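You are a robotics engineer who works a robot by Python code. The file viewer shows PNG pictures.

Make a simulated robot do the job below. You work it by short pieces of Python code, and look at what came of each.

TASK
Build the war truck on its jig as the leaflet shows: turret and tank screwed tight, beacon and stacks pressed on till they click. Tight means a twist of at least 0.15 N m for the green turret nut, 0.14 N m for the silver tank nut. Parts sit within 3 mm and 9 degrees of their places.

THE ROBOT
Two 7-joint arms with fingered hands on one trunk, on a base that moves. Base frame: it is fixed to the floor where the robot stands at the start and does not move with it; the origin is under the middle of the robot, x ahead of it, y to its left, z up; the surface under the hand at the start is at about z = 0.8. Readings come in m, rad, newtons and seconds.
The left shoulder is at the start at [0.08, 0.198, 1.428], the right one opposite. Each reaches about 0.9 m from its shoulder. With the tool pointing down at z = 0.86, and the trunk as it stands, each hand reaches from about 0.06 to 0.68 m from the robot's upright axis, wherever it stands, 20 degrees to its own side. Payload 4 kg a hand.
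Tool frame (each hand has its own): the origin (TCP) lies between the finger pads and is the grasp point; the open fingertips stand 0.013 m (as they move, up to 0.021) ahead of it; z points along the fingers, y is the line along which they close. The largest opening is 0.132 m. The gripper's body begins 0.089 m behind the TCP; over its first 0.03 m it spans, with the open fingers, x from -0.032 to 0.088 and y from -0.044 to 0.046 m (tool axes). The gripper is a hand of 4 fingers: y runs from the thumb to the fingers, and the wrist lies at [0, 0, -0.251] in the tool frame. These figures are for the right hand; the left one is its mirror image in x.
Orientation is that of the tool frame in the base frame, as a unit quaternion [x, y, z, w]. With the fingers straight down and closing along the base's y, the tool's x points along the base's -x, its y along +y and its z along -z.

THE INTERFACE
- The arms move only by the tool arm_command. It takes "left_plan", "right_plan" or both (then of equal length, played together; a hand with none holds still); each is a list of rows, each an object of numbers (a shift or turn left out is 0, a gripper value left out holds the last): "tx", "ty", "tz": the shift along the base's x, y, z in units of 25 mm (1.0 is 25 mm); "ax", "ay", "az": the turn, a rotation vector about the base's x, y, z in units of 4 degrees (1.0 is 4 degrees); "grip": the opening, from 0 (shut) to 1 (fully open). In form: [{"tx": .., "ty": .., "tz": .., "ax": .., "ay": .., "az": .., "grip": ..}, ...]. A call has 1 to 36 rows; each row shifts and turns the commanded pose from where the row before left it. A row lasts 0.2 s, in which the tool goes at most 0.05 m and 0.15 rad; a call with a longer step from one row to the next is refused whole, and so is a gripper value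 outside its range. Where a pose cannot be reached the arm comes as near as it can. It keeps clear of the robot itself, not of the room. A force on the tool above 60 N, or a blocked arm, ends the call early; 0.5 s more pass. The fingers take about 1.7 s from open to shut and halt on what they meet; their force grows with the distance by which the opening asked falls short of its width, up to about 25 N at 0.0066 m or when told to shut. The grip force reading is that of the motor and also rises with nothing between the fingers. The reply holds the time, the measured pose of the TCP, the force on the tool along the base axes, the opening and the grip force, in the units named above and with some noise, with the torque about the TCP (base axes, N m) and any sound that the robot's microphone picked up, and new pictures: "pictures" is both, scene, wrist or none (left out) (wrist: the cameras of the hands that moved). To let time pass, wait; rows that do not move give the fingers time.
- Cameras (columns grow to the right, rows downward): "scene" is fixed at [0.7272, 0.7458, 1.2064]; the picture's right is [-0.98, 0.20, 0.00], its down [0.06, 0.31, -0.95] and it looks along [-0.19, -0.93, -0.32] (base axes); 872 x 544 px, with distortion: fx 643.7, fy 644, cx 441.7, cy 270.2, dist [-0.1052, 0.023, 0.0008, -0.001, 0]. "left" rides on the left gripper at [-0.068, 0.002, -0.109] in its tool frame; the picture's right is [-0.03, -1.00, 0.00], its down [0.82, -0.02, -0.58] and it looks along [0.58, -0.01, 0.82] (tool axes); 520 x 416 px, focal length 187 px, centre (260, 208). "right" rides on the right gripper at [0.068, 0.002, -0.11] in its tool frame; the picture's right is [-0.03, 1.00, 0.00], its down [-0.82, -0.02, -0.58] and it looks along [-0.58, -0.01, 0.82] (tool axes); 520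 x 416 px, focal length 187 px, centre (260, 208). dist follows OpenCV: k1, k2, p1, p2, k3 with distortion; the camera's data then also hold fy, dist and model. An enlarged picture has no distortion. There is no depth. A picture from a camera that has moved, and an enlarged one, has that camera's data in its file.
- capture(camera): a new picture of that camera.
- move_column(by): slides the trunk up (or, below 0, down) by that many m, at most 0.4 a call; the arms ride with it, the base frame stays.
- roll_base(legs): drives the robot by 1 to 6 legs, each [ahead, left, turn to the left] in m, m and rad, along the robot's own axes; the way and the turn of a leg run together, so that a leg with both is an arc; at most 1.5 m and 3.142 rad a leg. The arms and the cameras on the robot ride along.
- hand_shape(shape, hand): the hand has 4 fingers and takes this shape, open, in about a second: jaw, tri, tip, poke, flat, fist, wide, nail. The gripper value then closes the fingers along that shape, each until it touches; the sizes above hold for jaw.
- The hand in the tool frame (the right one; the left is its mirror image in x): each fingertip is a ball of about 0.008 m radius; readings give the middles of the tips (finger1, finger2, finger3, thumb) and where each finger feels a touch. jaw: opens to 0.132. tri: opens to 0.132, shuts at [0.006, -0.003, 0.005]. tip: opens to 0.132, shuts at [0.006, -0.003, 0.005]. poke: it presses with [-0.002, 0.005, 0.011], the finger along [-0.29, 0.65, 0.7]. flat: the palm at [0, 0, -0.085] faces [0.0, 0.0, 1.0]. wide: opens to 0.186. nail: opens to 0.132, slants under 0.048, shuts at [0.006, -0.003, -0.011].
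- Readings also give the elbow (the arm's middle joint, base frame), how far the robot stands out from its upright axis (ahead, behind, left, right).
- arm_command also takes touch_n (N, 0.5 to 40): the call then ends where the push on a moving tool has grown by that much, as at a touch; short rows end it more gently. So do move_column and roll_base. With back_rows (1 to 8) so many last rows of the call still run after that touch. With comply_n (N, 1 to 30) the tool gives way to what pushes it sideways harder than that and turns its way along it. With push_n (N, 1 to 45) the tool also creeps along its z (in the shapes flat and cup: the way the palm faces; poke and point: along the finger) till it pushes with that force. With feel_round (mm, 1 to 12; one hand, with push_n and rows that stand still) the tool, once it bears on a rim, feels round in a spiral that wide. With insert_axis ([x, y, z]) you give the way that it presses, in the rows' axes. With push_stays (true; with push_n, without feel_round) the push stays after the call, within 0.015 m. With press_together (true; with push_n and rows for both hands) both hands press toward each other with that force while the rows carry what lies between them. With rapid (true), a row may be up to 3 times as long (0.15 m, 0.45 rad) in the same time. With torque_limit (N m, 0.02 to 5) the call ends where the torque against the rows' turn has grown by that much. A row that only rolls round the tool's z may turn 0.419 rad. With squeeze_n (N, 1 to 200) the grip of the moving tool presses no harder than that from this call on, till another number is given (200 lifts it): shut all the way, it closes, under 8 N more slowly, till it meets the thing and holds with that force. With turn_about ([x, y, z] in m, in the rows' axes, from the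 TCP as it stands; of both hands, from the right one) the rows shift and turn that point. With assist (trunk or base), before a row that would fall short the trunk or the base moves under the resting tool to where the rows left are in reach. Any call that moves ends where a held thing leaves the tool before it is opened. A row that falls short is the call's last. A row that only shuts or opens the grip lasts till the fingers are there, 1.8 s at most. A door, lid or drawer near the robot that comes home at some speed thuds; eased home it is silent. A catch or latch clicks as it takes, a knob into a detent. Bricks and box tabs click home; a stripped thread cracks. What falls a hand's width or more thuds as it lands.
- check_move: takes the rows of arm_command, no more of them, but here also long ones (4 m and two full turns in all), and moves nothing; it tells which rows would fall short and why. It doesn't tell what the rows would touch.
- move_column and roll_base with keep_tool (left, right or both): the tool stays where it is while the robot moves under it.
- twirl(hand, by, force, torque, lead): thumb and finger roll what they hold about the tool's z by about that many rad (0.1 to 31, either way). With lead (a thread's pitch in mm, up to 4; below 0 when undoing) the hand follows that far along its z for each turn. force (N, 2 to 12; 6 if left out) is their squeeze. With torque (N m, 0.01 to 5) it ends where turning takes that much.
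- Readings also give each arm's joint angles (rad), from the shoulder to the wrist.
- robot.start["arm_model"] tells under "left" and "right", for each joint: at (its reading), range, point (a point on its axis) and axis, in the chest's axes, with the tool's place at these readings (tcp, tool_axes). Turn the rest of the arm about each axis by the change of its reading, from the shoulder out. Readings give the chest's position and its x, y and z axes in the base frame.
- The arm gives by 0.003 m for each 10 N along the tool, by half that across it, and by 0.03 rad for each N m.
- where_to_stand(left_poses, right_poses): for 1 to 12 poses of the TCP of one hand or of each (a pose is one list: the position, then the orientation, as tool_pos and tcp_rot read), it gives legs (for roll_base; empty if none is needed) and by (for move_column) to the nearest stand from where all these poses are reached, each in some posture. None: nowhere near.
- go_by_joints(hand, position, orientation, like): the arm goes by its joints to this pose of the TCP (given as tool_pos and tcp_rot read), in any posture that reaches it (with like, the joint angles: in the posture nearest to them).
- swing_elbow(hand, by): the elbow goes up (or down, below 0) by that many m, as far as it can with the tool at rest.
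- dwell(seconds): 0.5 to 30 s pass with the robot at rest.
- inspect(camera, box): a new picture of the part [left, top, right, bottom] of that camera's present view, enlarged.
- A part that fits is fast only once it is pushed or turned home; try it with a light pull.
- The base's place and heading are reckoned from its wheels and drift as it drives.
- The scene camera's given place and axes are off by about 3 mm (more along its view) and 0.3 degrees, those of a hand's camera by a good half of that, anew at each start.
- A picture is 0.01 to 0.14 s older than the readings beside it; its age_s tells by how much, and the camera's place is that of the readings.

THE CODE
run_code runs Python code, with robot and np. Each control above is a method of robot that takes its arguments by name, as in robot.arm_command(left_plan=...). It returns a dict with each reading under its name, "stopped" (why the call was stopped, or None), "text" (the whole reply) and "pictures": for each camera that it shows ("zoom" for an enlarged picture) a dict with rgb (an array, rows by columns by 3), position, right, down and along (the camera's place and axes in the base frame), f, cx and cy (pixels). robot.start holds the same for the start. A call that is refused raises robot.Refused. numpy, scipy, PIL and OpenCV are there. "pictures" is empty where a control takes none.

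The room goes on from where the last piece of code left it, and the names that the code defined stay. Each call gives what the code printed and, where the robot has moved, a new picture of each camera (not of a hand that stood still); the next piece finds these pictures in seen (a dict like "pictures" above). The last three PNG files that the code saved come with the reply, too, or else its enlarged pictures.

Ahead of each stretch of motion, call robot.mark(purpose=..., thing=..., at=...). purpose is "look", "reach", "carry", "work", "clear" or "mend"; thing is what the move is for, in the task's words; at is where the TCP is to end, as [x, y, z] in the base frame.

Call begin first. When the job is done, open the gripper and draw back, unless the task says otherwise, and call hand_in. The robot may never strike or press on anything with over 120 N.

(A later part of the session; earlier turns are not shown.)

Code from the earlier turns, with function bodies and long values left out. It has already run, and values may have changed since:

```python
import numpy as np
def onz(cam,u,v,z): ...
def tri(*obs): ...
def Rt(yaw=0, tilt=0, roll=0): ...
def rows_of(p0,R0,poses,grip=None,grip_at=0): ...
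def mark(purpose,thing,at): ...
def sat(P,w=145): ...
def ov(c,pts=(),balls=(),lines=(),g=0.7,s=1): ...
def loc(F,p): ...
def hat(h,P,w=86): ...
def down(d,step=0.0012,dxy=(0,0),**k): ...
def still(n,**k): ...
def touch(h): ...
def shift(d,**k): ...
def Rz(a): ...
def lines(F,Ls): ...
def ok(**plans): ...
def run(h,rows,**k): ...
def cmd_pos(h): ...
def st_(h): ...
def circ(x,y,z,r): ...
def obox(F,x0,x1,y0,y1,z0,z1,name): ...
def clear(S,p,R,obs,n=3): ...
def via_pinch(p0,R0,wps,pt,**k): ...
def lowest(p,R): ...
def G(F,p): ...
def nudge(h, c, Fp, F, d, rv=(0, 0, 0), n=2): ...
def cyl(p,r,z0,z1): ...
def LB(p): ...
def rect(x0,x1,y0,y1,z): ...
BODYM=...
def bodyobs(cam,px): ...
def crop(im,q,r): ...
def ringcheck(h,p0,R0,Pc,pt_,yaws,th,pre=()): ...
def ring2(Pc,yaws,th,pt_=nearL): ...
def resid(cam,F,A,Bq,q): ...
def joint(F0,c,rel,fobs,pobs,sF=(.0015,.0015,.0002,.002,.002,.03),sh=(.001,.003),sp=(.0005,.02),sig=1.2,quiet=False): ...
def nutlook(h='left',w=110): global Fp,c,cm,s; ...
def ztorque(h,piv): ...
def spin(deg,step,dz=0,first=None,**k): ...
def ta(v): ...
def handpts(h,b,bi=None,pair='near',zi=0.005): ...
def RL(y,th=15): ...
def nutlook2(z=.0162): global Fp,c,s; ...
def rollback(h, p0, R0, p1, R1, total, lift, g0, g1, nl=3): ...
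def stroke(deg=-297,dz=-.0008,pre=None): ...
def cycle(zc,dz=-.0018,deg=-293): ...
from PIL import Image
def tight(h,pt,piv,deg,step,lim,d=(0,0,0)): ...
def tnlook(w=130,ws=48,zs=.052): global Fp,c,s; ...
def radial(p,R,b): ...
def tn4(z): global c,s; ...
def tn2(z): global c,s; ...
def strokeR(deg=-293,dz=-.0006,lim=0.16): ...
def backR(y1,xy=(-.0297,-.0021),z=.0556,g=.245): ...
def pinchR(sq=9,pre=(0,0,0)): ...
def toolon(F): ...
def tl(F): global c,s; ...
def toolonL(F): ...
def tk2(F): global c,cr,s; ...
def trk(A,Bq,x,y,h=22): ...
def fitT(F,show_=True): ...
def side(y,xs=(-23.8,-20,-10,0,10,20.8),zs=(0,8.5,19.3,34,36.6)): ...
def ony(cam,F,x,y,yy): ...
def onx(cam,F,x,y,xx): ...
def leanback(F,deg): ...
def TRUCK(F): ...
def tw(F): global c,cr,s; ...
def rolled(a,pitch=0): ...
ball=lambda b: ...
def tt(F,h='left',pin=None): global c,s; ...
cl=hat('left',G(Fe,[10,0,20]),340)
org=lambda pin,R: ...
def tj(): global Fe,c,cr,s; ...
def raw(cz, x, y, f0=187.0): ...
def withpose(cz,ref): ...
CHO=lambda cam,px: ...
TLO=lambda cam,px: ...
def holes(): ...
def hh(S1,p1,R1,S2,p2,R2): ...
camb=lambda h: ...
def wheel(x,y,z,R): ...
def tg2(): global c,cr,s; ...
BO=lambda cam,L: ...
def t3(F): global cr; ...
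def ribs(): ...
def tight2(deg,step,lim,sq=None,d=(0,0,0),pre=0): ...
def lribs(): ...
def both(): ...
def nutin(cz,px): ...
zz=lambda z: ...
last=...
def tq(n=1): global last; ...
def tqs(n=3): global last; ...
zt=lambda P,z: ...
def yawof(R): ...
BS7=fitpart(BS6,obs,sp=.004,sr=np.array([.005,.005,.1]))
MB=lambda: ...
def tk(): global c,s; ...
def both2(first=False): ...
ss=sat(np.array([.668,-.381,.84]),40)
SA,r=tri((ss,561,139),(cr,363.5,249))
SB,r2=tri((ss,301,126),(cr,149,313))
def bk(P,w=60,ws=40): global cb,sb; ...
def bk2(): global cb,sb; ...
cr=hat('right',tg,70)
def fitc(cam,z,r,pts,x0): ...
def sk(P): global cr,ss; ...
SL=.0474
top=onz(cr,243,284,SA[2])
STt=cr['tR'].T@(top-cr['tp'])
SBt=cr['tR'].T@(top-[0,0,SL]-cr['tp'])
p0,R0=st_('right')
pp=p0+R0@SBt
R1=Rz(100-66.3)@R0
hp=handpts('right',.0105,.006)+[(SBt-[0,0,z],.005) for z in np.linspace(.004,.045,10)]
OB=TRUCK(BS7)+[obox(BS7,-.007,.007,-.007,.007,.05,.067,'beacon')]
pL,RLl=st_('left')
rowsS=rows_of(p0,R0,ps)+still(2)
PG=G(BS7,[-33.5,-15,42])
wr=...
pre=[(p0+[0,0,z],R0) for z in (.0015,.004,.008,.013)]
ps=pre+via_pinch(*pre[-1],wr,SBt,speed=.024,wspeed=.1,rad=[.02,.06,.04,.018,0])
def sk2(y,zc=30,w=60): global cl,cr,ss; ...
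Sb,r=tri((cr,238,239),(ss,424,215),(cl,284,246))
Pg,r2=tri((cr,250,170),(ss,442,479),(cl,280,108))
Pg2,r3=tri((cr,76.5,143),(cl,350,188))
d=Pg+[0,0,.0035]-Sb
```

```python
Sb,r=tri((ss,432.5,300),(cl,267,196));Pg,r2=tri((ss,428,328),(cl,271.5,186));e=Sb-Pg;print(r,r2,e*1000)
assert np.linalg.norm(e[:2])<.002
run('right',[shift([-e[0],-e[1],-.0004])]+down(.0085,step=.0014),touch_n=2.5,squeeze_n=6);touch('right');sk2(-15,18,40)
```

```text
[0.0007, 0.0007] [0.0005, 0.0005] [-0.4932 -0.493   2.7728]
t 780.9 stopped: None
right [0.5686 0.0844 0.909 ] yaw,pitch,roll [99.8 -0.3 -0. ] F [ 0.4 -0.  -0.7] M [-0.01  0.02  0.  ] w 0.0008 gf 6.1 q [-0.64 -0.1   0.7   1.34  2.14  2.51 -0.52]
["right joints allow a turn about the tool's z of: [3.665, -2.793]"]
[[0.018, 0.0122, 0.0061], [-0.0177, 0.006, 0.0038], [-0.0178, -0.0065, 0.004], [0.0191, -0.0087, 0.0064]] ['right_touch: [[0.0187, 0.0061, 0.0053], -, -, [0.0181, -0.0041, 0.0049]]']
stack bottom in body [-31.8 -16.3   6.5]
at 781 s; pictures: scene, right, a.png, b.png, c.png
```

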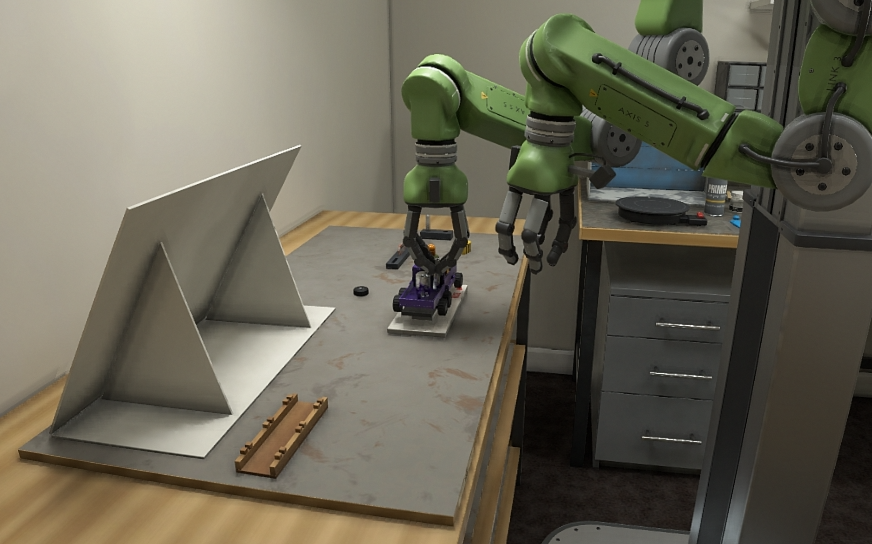

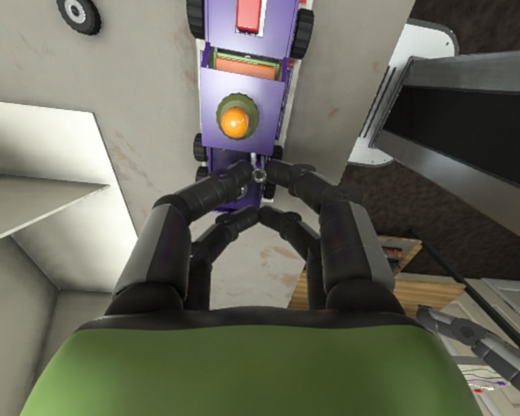

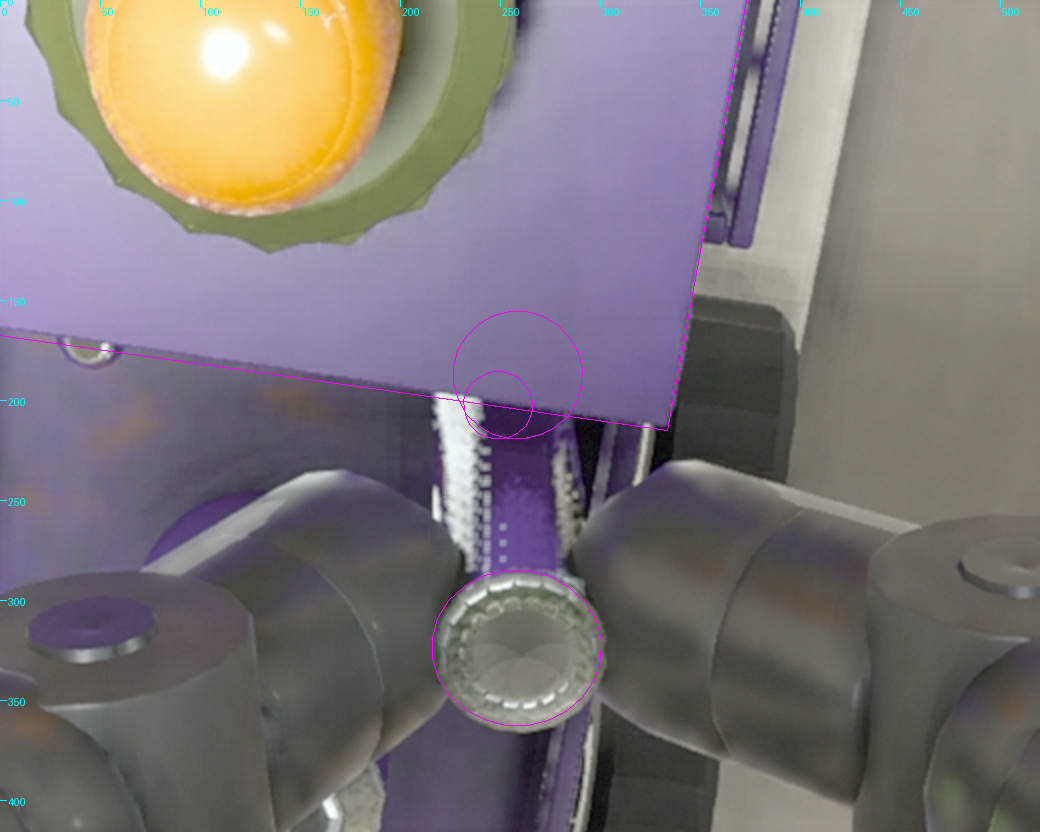

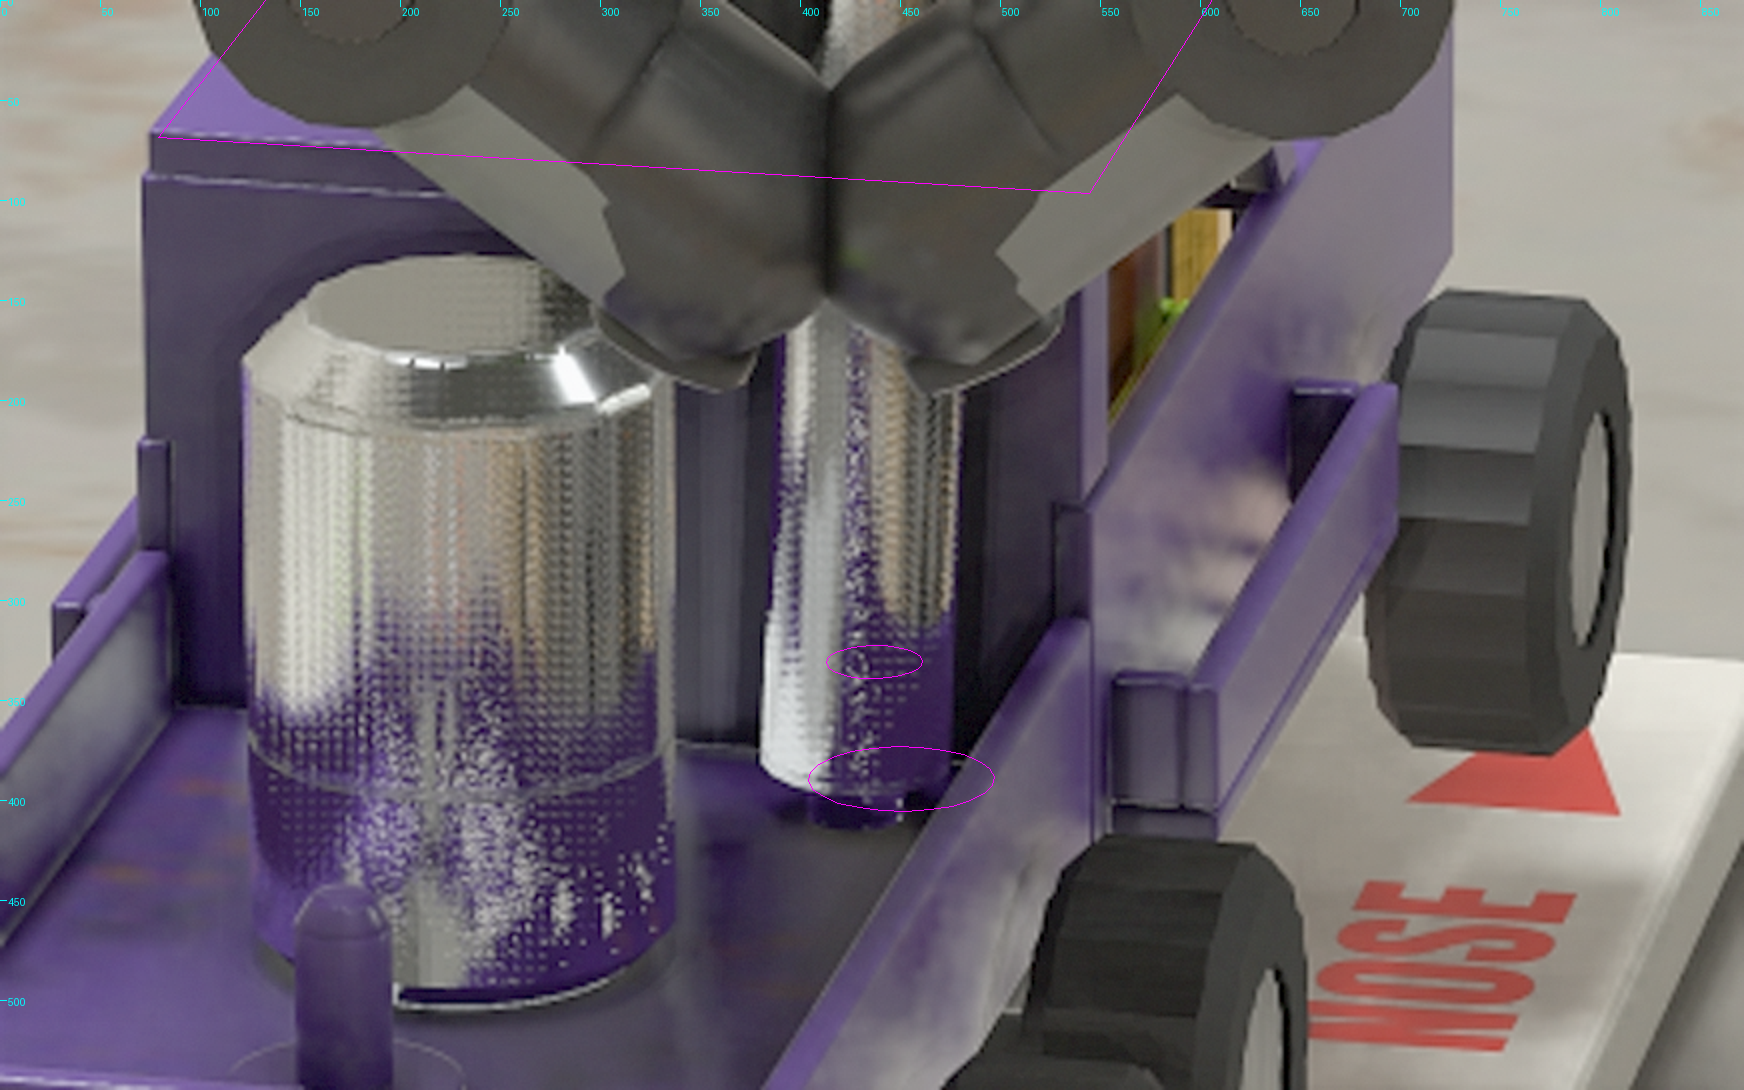

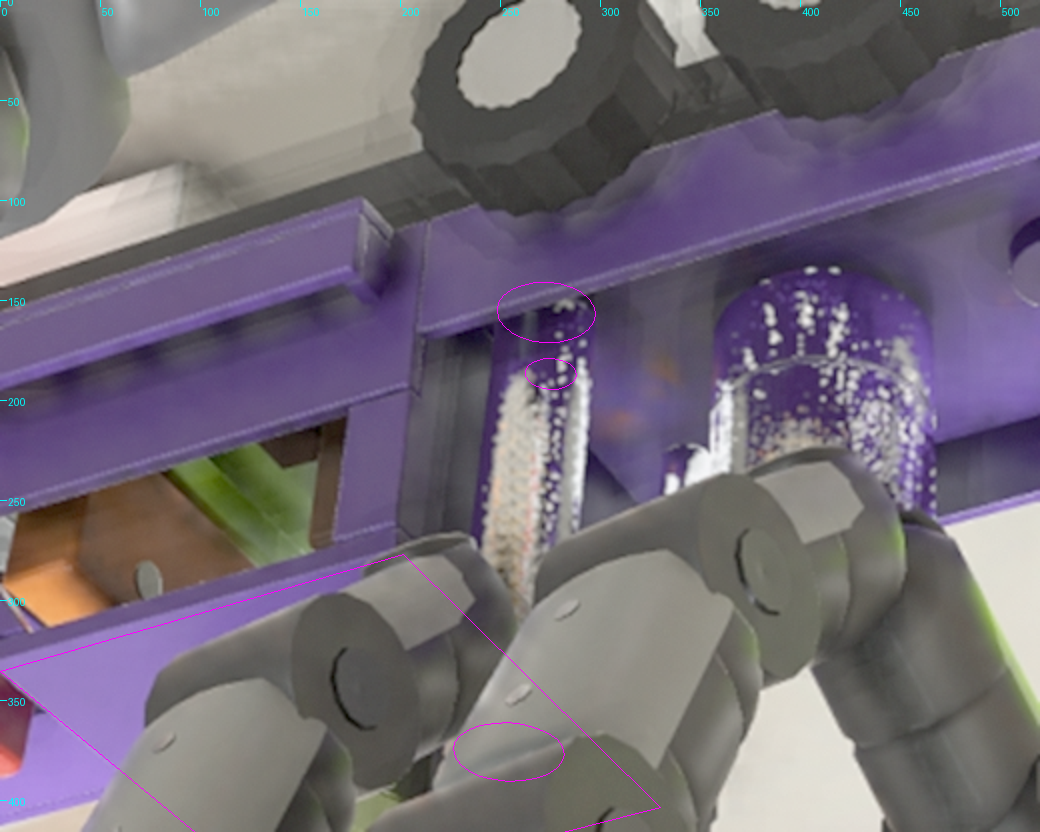

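```python
mark('work','stack',cmd_pos('right')-[0,0,.003])
run('right',[shift([.0012,.0003,0])]+down(.0058,step=.00073),touch_n=9,squeeze_n=9);touch('right');sk2(-15,22,40)
```

```text
t 783.0 stopped: None
right [0.5698 0.0873 0.905 ] yaw,pitch,roll [99.8 -0.3 -0.2] F [-0.5 -0.5  2.6] M [-0.07  0.    0.02] w 0.002 gf 9.3 q [-0.64 -0.09  0.68  1.34  2.16  2.49 -0.5 ]
["right joints allow a turn about the tool's z of: [3.665, -2.793]", 'heard: snap']
[[0.018, 0.0122, 0.0061], [-0.0177, 0.006, 0.0038], [-0.0178, -0.0065, 0.004], [0.0181, -0.0093, 0.0055]] ['right_touch: [[0.0187, 0.0068, 0.0062], -, -, [0.017, -0.0029, 0.006]]']
stack bottom in body [-32.5 -15.7   3.3]
at 783 s; pictures: scene, right, a.png, b.png, c.png
```

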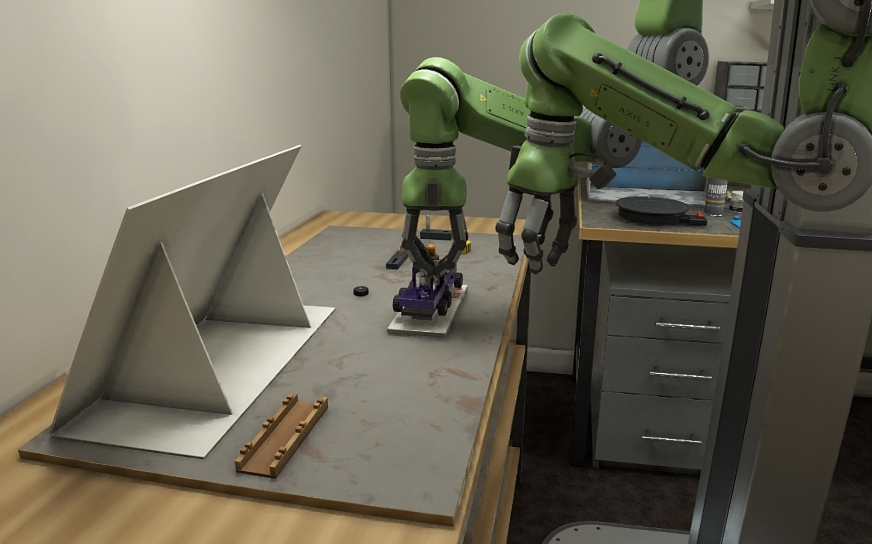

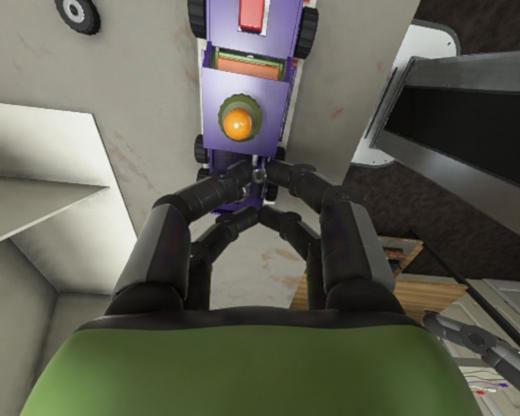

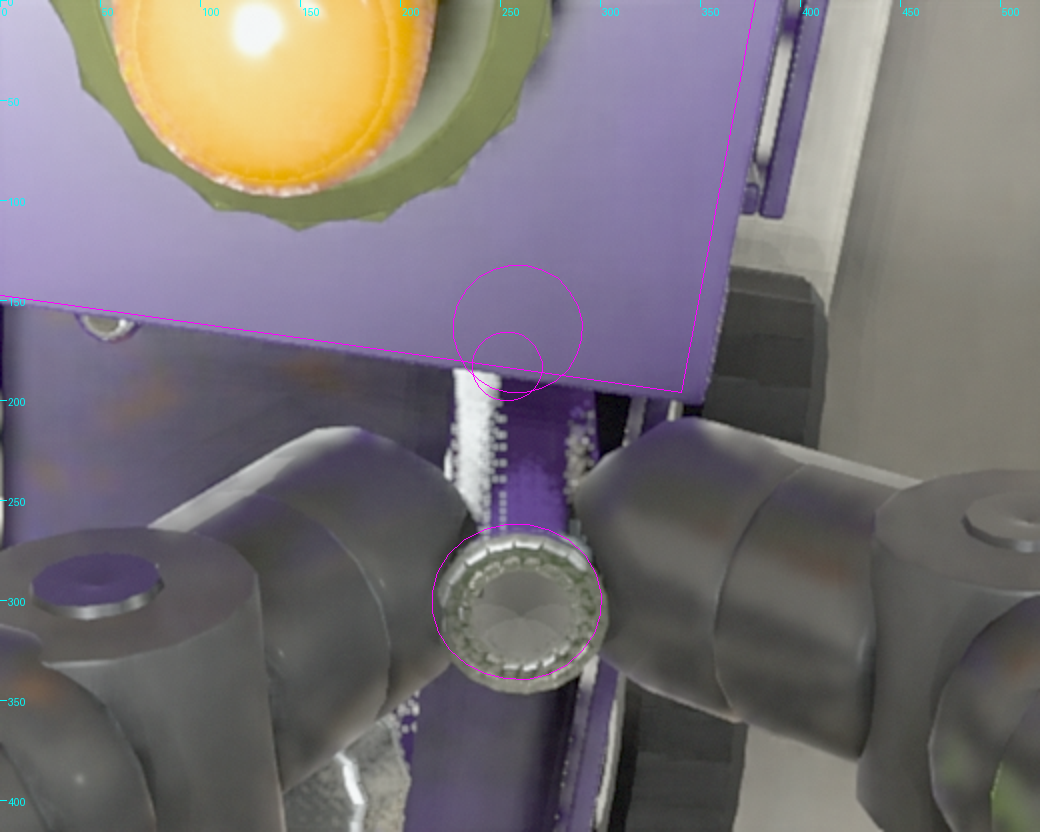

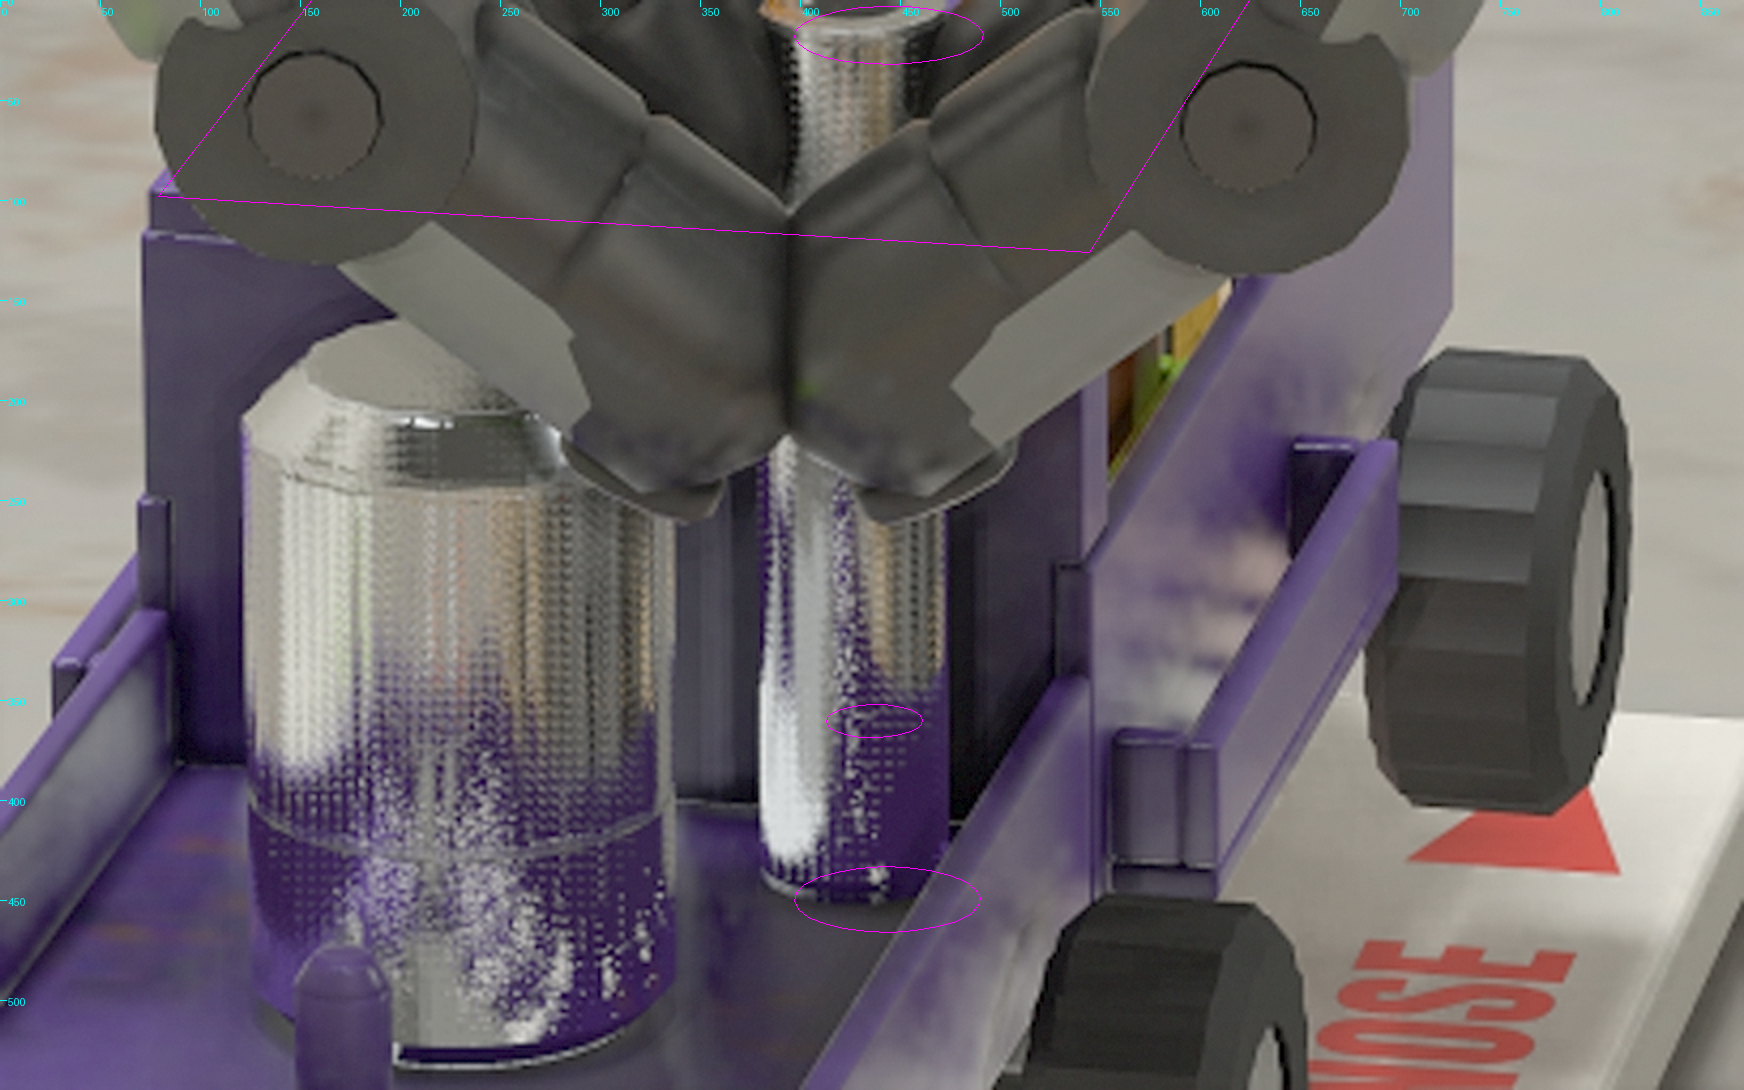

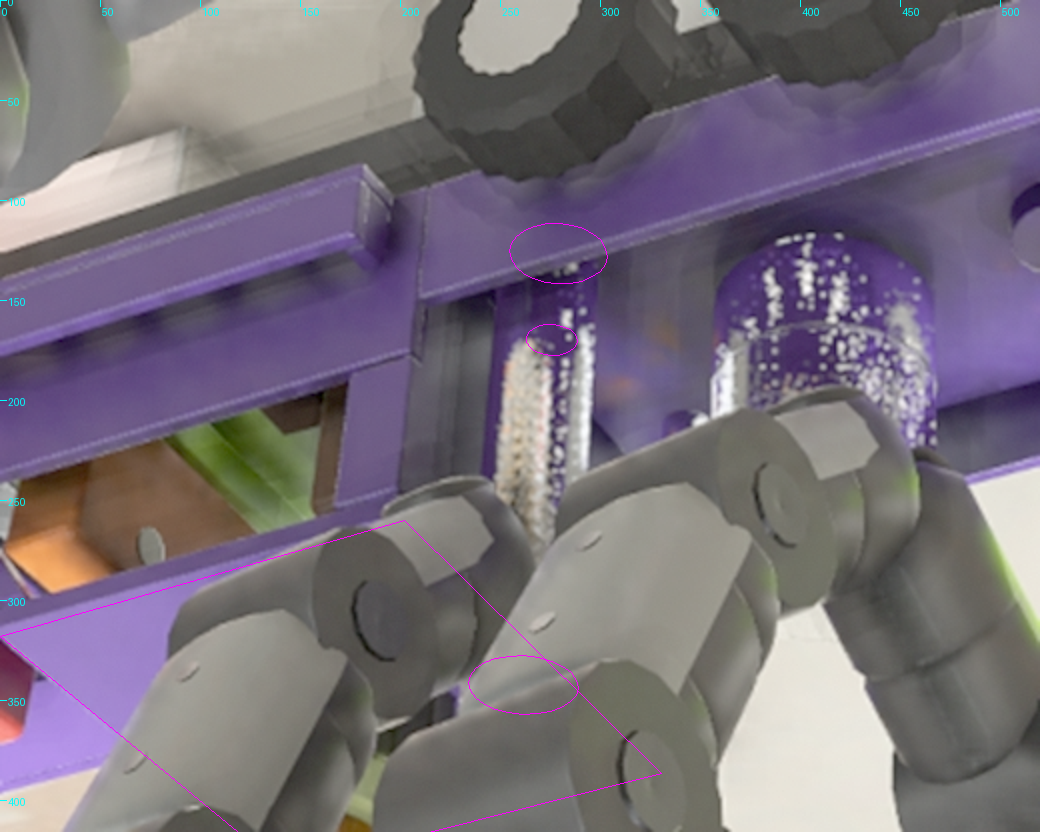

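```python
mark('work','stack',cmd_pos('right')+[0,0,.003])
run('right',[shift([0,0,.0012]),shift([0,0,.0011]),shift([0,0,.0008])]+still(4),touch_n=4.5);touch('right');print(last.get('right_mean force'))
ss=sat(G(BS7,[-32,-15,22]),40);ov(ss,s=1,g=.6).save('a.png')
```

```text
t 784.6 stopped: None
right [0.5699 0.0868 0.906 ] yaw,pitch,roll [99.8 -0.3 -0. ] F [ 0.4 -1.7 -2.4] M [ 0.04 -0.    0.  ] w 0.002 gf 8.9 q [-0.64 -0.09  0.69  1.34  2.16  2.5  -0.51]
["right joints allow a turn about the tool's z of: [3.665, -2.793]"]
[[0.018, 0.0122, 0.0061], [-0.0177, 0.006, 0.0038], [-0.0178, -0.0065, 0.004], [0.0181, -0.0093, 0.0055]] ['right_touch: [[0.0186, 0.0058, 0.006], -, -, [0.0182, -0.0037, 0.0053]]']
[0.13, -0.86, -1.8]
at 785 s; pictures: scene, a.png
```

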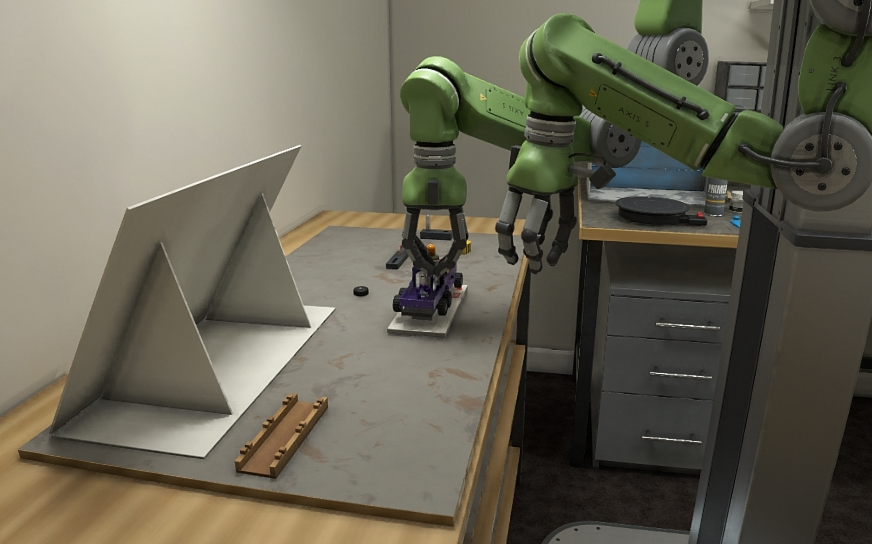

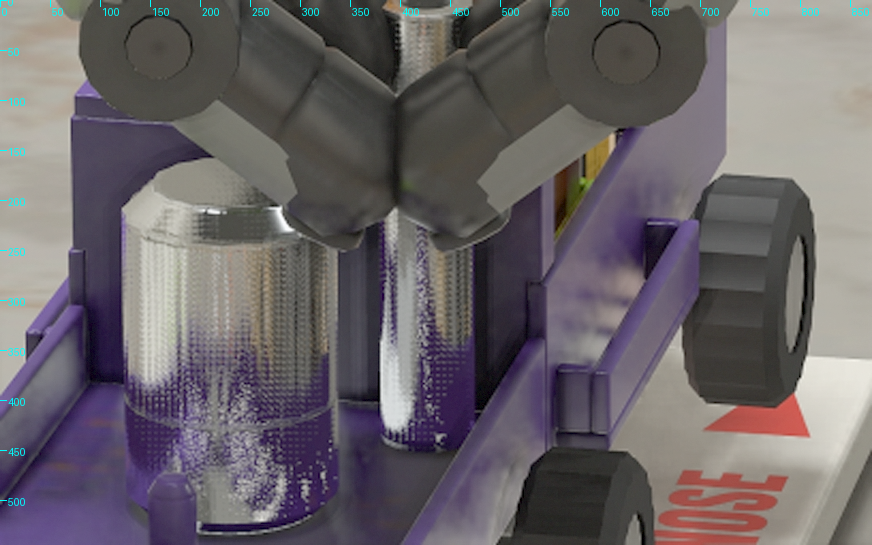

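```python
pin2=np.array([.018,.0013,.0057])
p0,R0=st_('right');pp=p0+R0@pin2
R1=Rt(63,0);tg=SB+[0,0,-.0028]
wr=[(np.r_[pp[:2],.95],R0),(np.array([.64,-.2,.945]),Rt(78,0)),(tg+[0,0,.045],R1),(tg,R1)]
ps=via_pinch(p0,R0,wr,pin2,speed=.027,wspeed=.1,rad=[.018,.06,.025,0])
OB=TRUCK(BS7)+[obox(BS7,-.007,.007,-.007,.007,.05,.067,'beacon'),obox(BS7,-.037,-.027,-.02,-.01,0,.0513,'stack')]
print(len(ps),sorted(clear(handpts('right',.017),p,R,OB,1)[0] for p,R in ps)[:3],[((p+R@pin2-tg)*1000).round(1).tolist() for p,R in ps[-5:]])
mark('reach','stack',ps[-1][0])
run('right',[dict(grip=.02/.132),dict(tx=0.)]+rows_of(p0,R0,ps)+still(2),squeeze_n=4);touch('right');sk(SB)
s=sat(G(BS7,[-20,0,25]),110);ov(s,s=2,g=.6).save('c.png')
```

```text
23 [(np.float64(3.3), 'stack', [18.0, 17.0, 5.0]), (np.float64(16.9), 'stack', [21.0, 18.0, 13.0]), (np.float64(20.4), 'beacon', [15.0, -18.0, 13.0])] [[-10.1, 37.6, 53.3], [-3.6, 13.4, 47.0], [-0.1, 0.2, 26.5], [0.0, 0.0, 7.8], [0.0, 0.0, 0.0]]
t 791.5 stopped: None
right [ 0.6983 -0.3627  0.8649] yaw,pitch,roll [63.  -0.1 -0.2] F [-0.7 -0.2 -0.6] M [-0.04 -0.03  0.  ] w 0.0211 gf 0.1 q [ 0.43  0.28  0.5   0.91  2.44  2.08 -0.66]
["right joints allow a turn about the tool's z of: [3.665, -2.443]"]
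[[0.0182, 0.0181, 0.0056], [-0.0174, 0.0183, 0.0053], [-0.0176, -0.0162, 0.0051], [0.0191, -0.0177, 0.0044]] []
[ 2.0462 -0.7244 -3.4736]
at 792 s; pictures: scene, right, a.png, b.png, c.png
```

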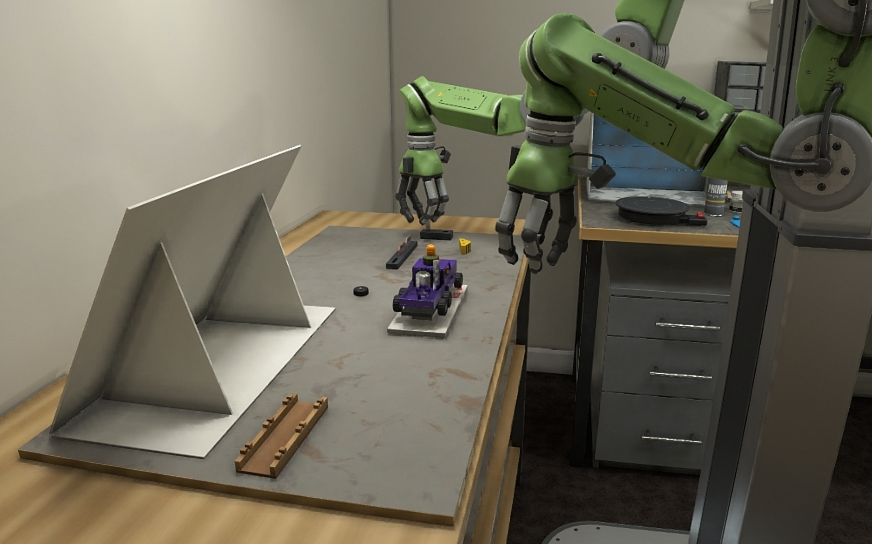

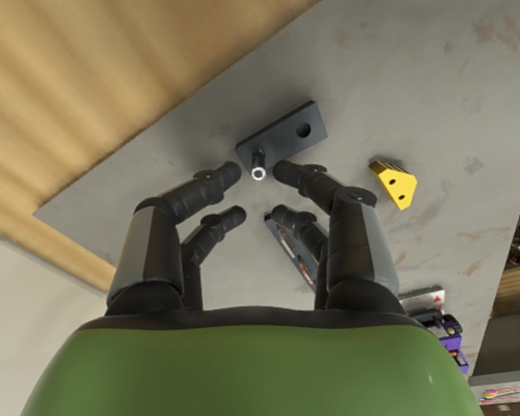

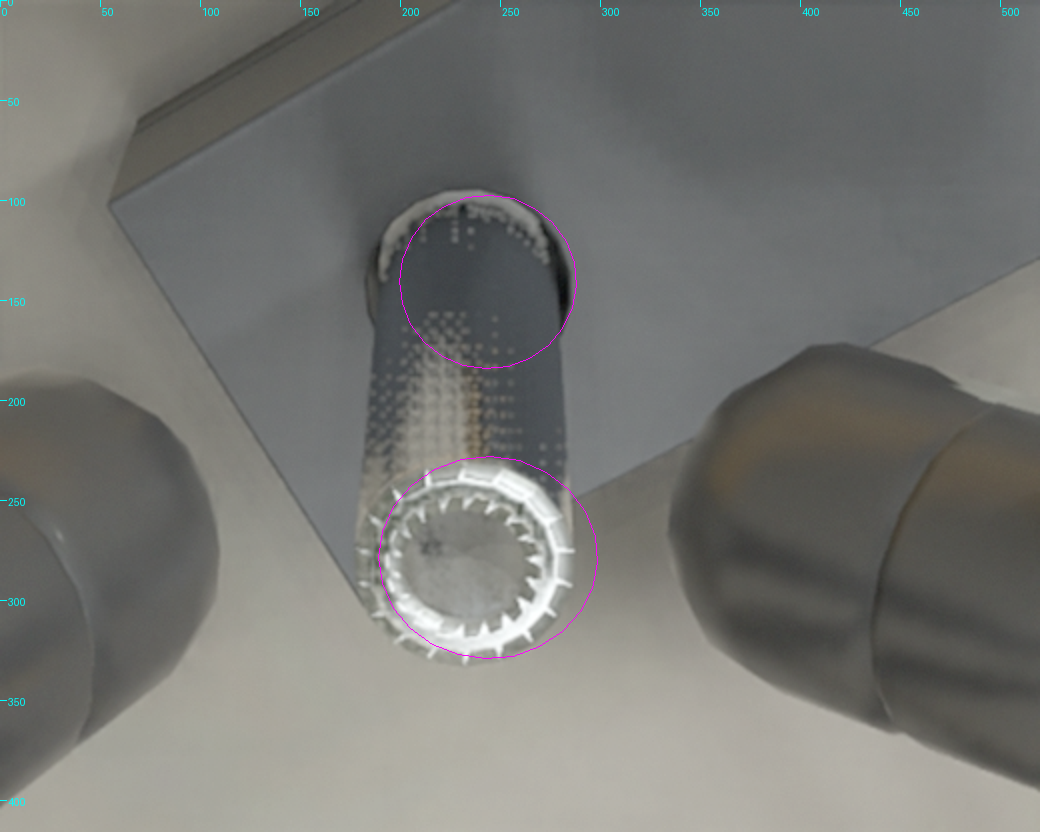

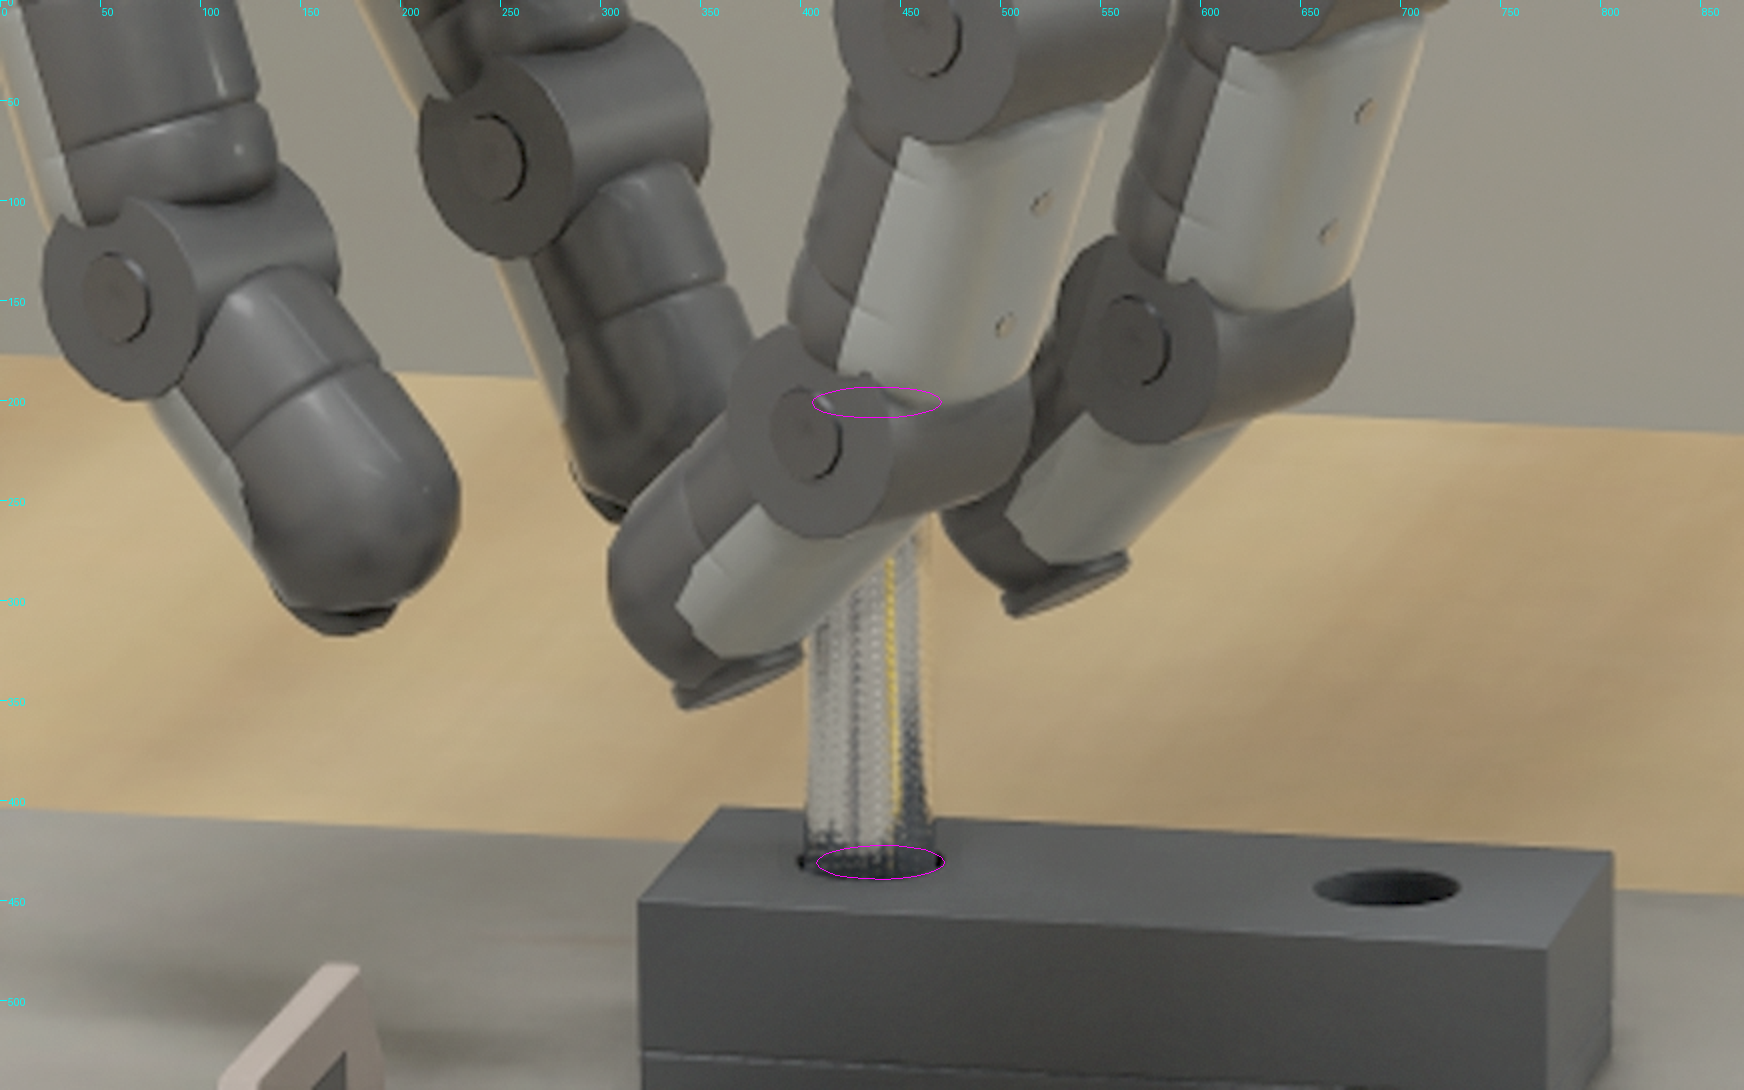

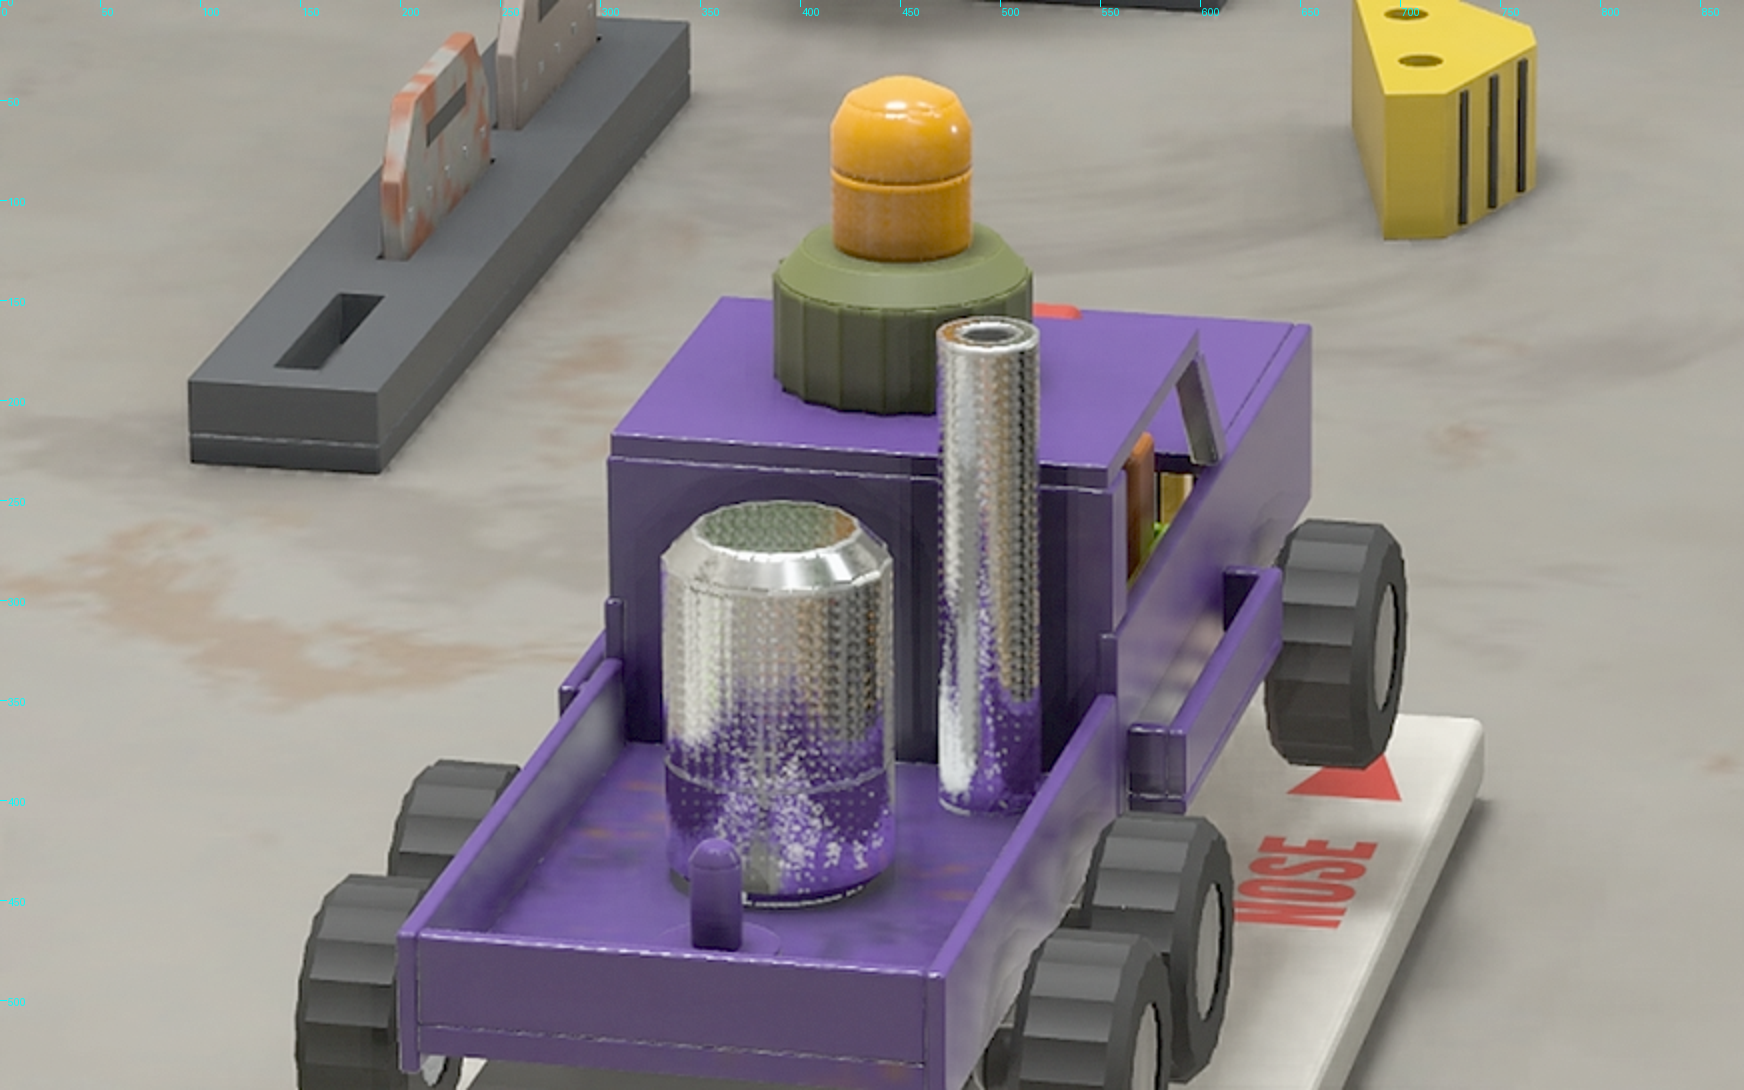

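```python
RAMc=hat('right',np.array([.597,-.29,.825]),70);RAMs=sat(np.array([.597,-.29,.825]),30)
run('right',still(1,grip=0.0)+still(4),squeeze_n=4);touch('right');sk(SB)
W=Image.new('RGB',(1912,832));W.paste(ov(RAMc,s=2,g=.7),(0,0));W.paste(ov(RAMs,s=1,g=.7),(1040,0));W.save('c.png')
```

```text
t 793.3 stopped: None
right [ 0.6963 -0.3633  0.8655] yaw,pitch,roll [63.  -0.1 -0.2] F [ 0.2  0.1 -0.6] M [ 0.03 -0.02  0.01] w 0.0049 gf 4.1 q [ 0.43  0.28  0.5   0.92  2.44  2.08 -0.66]
["right joints allow a turn about the tool's z of: [3.665, -2.443]"]
[[0.0172, 0.0094, 0.0044], [-0.0172, 0.0063, 0.0042], [-0.0175, -0.0068, 0.0035], [0.0192, -0.0126, 0.0052]] ['right_touch: [[0.0192, 0.0032, 0.0045], -, -, [0.0182, -0.0059, 0.0045]]']
[ 0.2633 -1.2528 -3.1517]
at 793 s; pictures: scene, right, a.png, b.png, c.png
```

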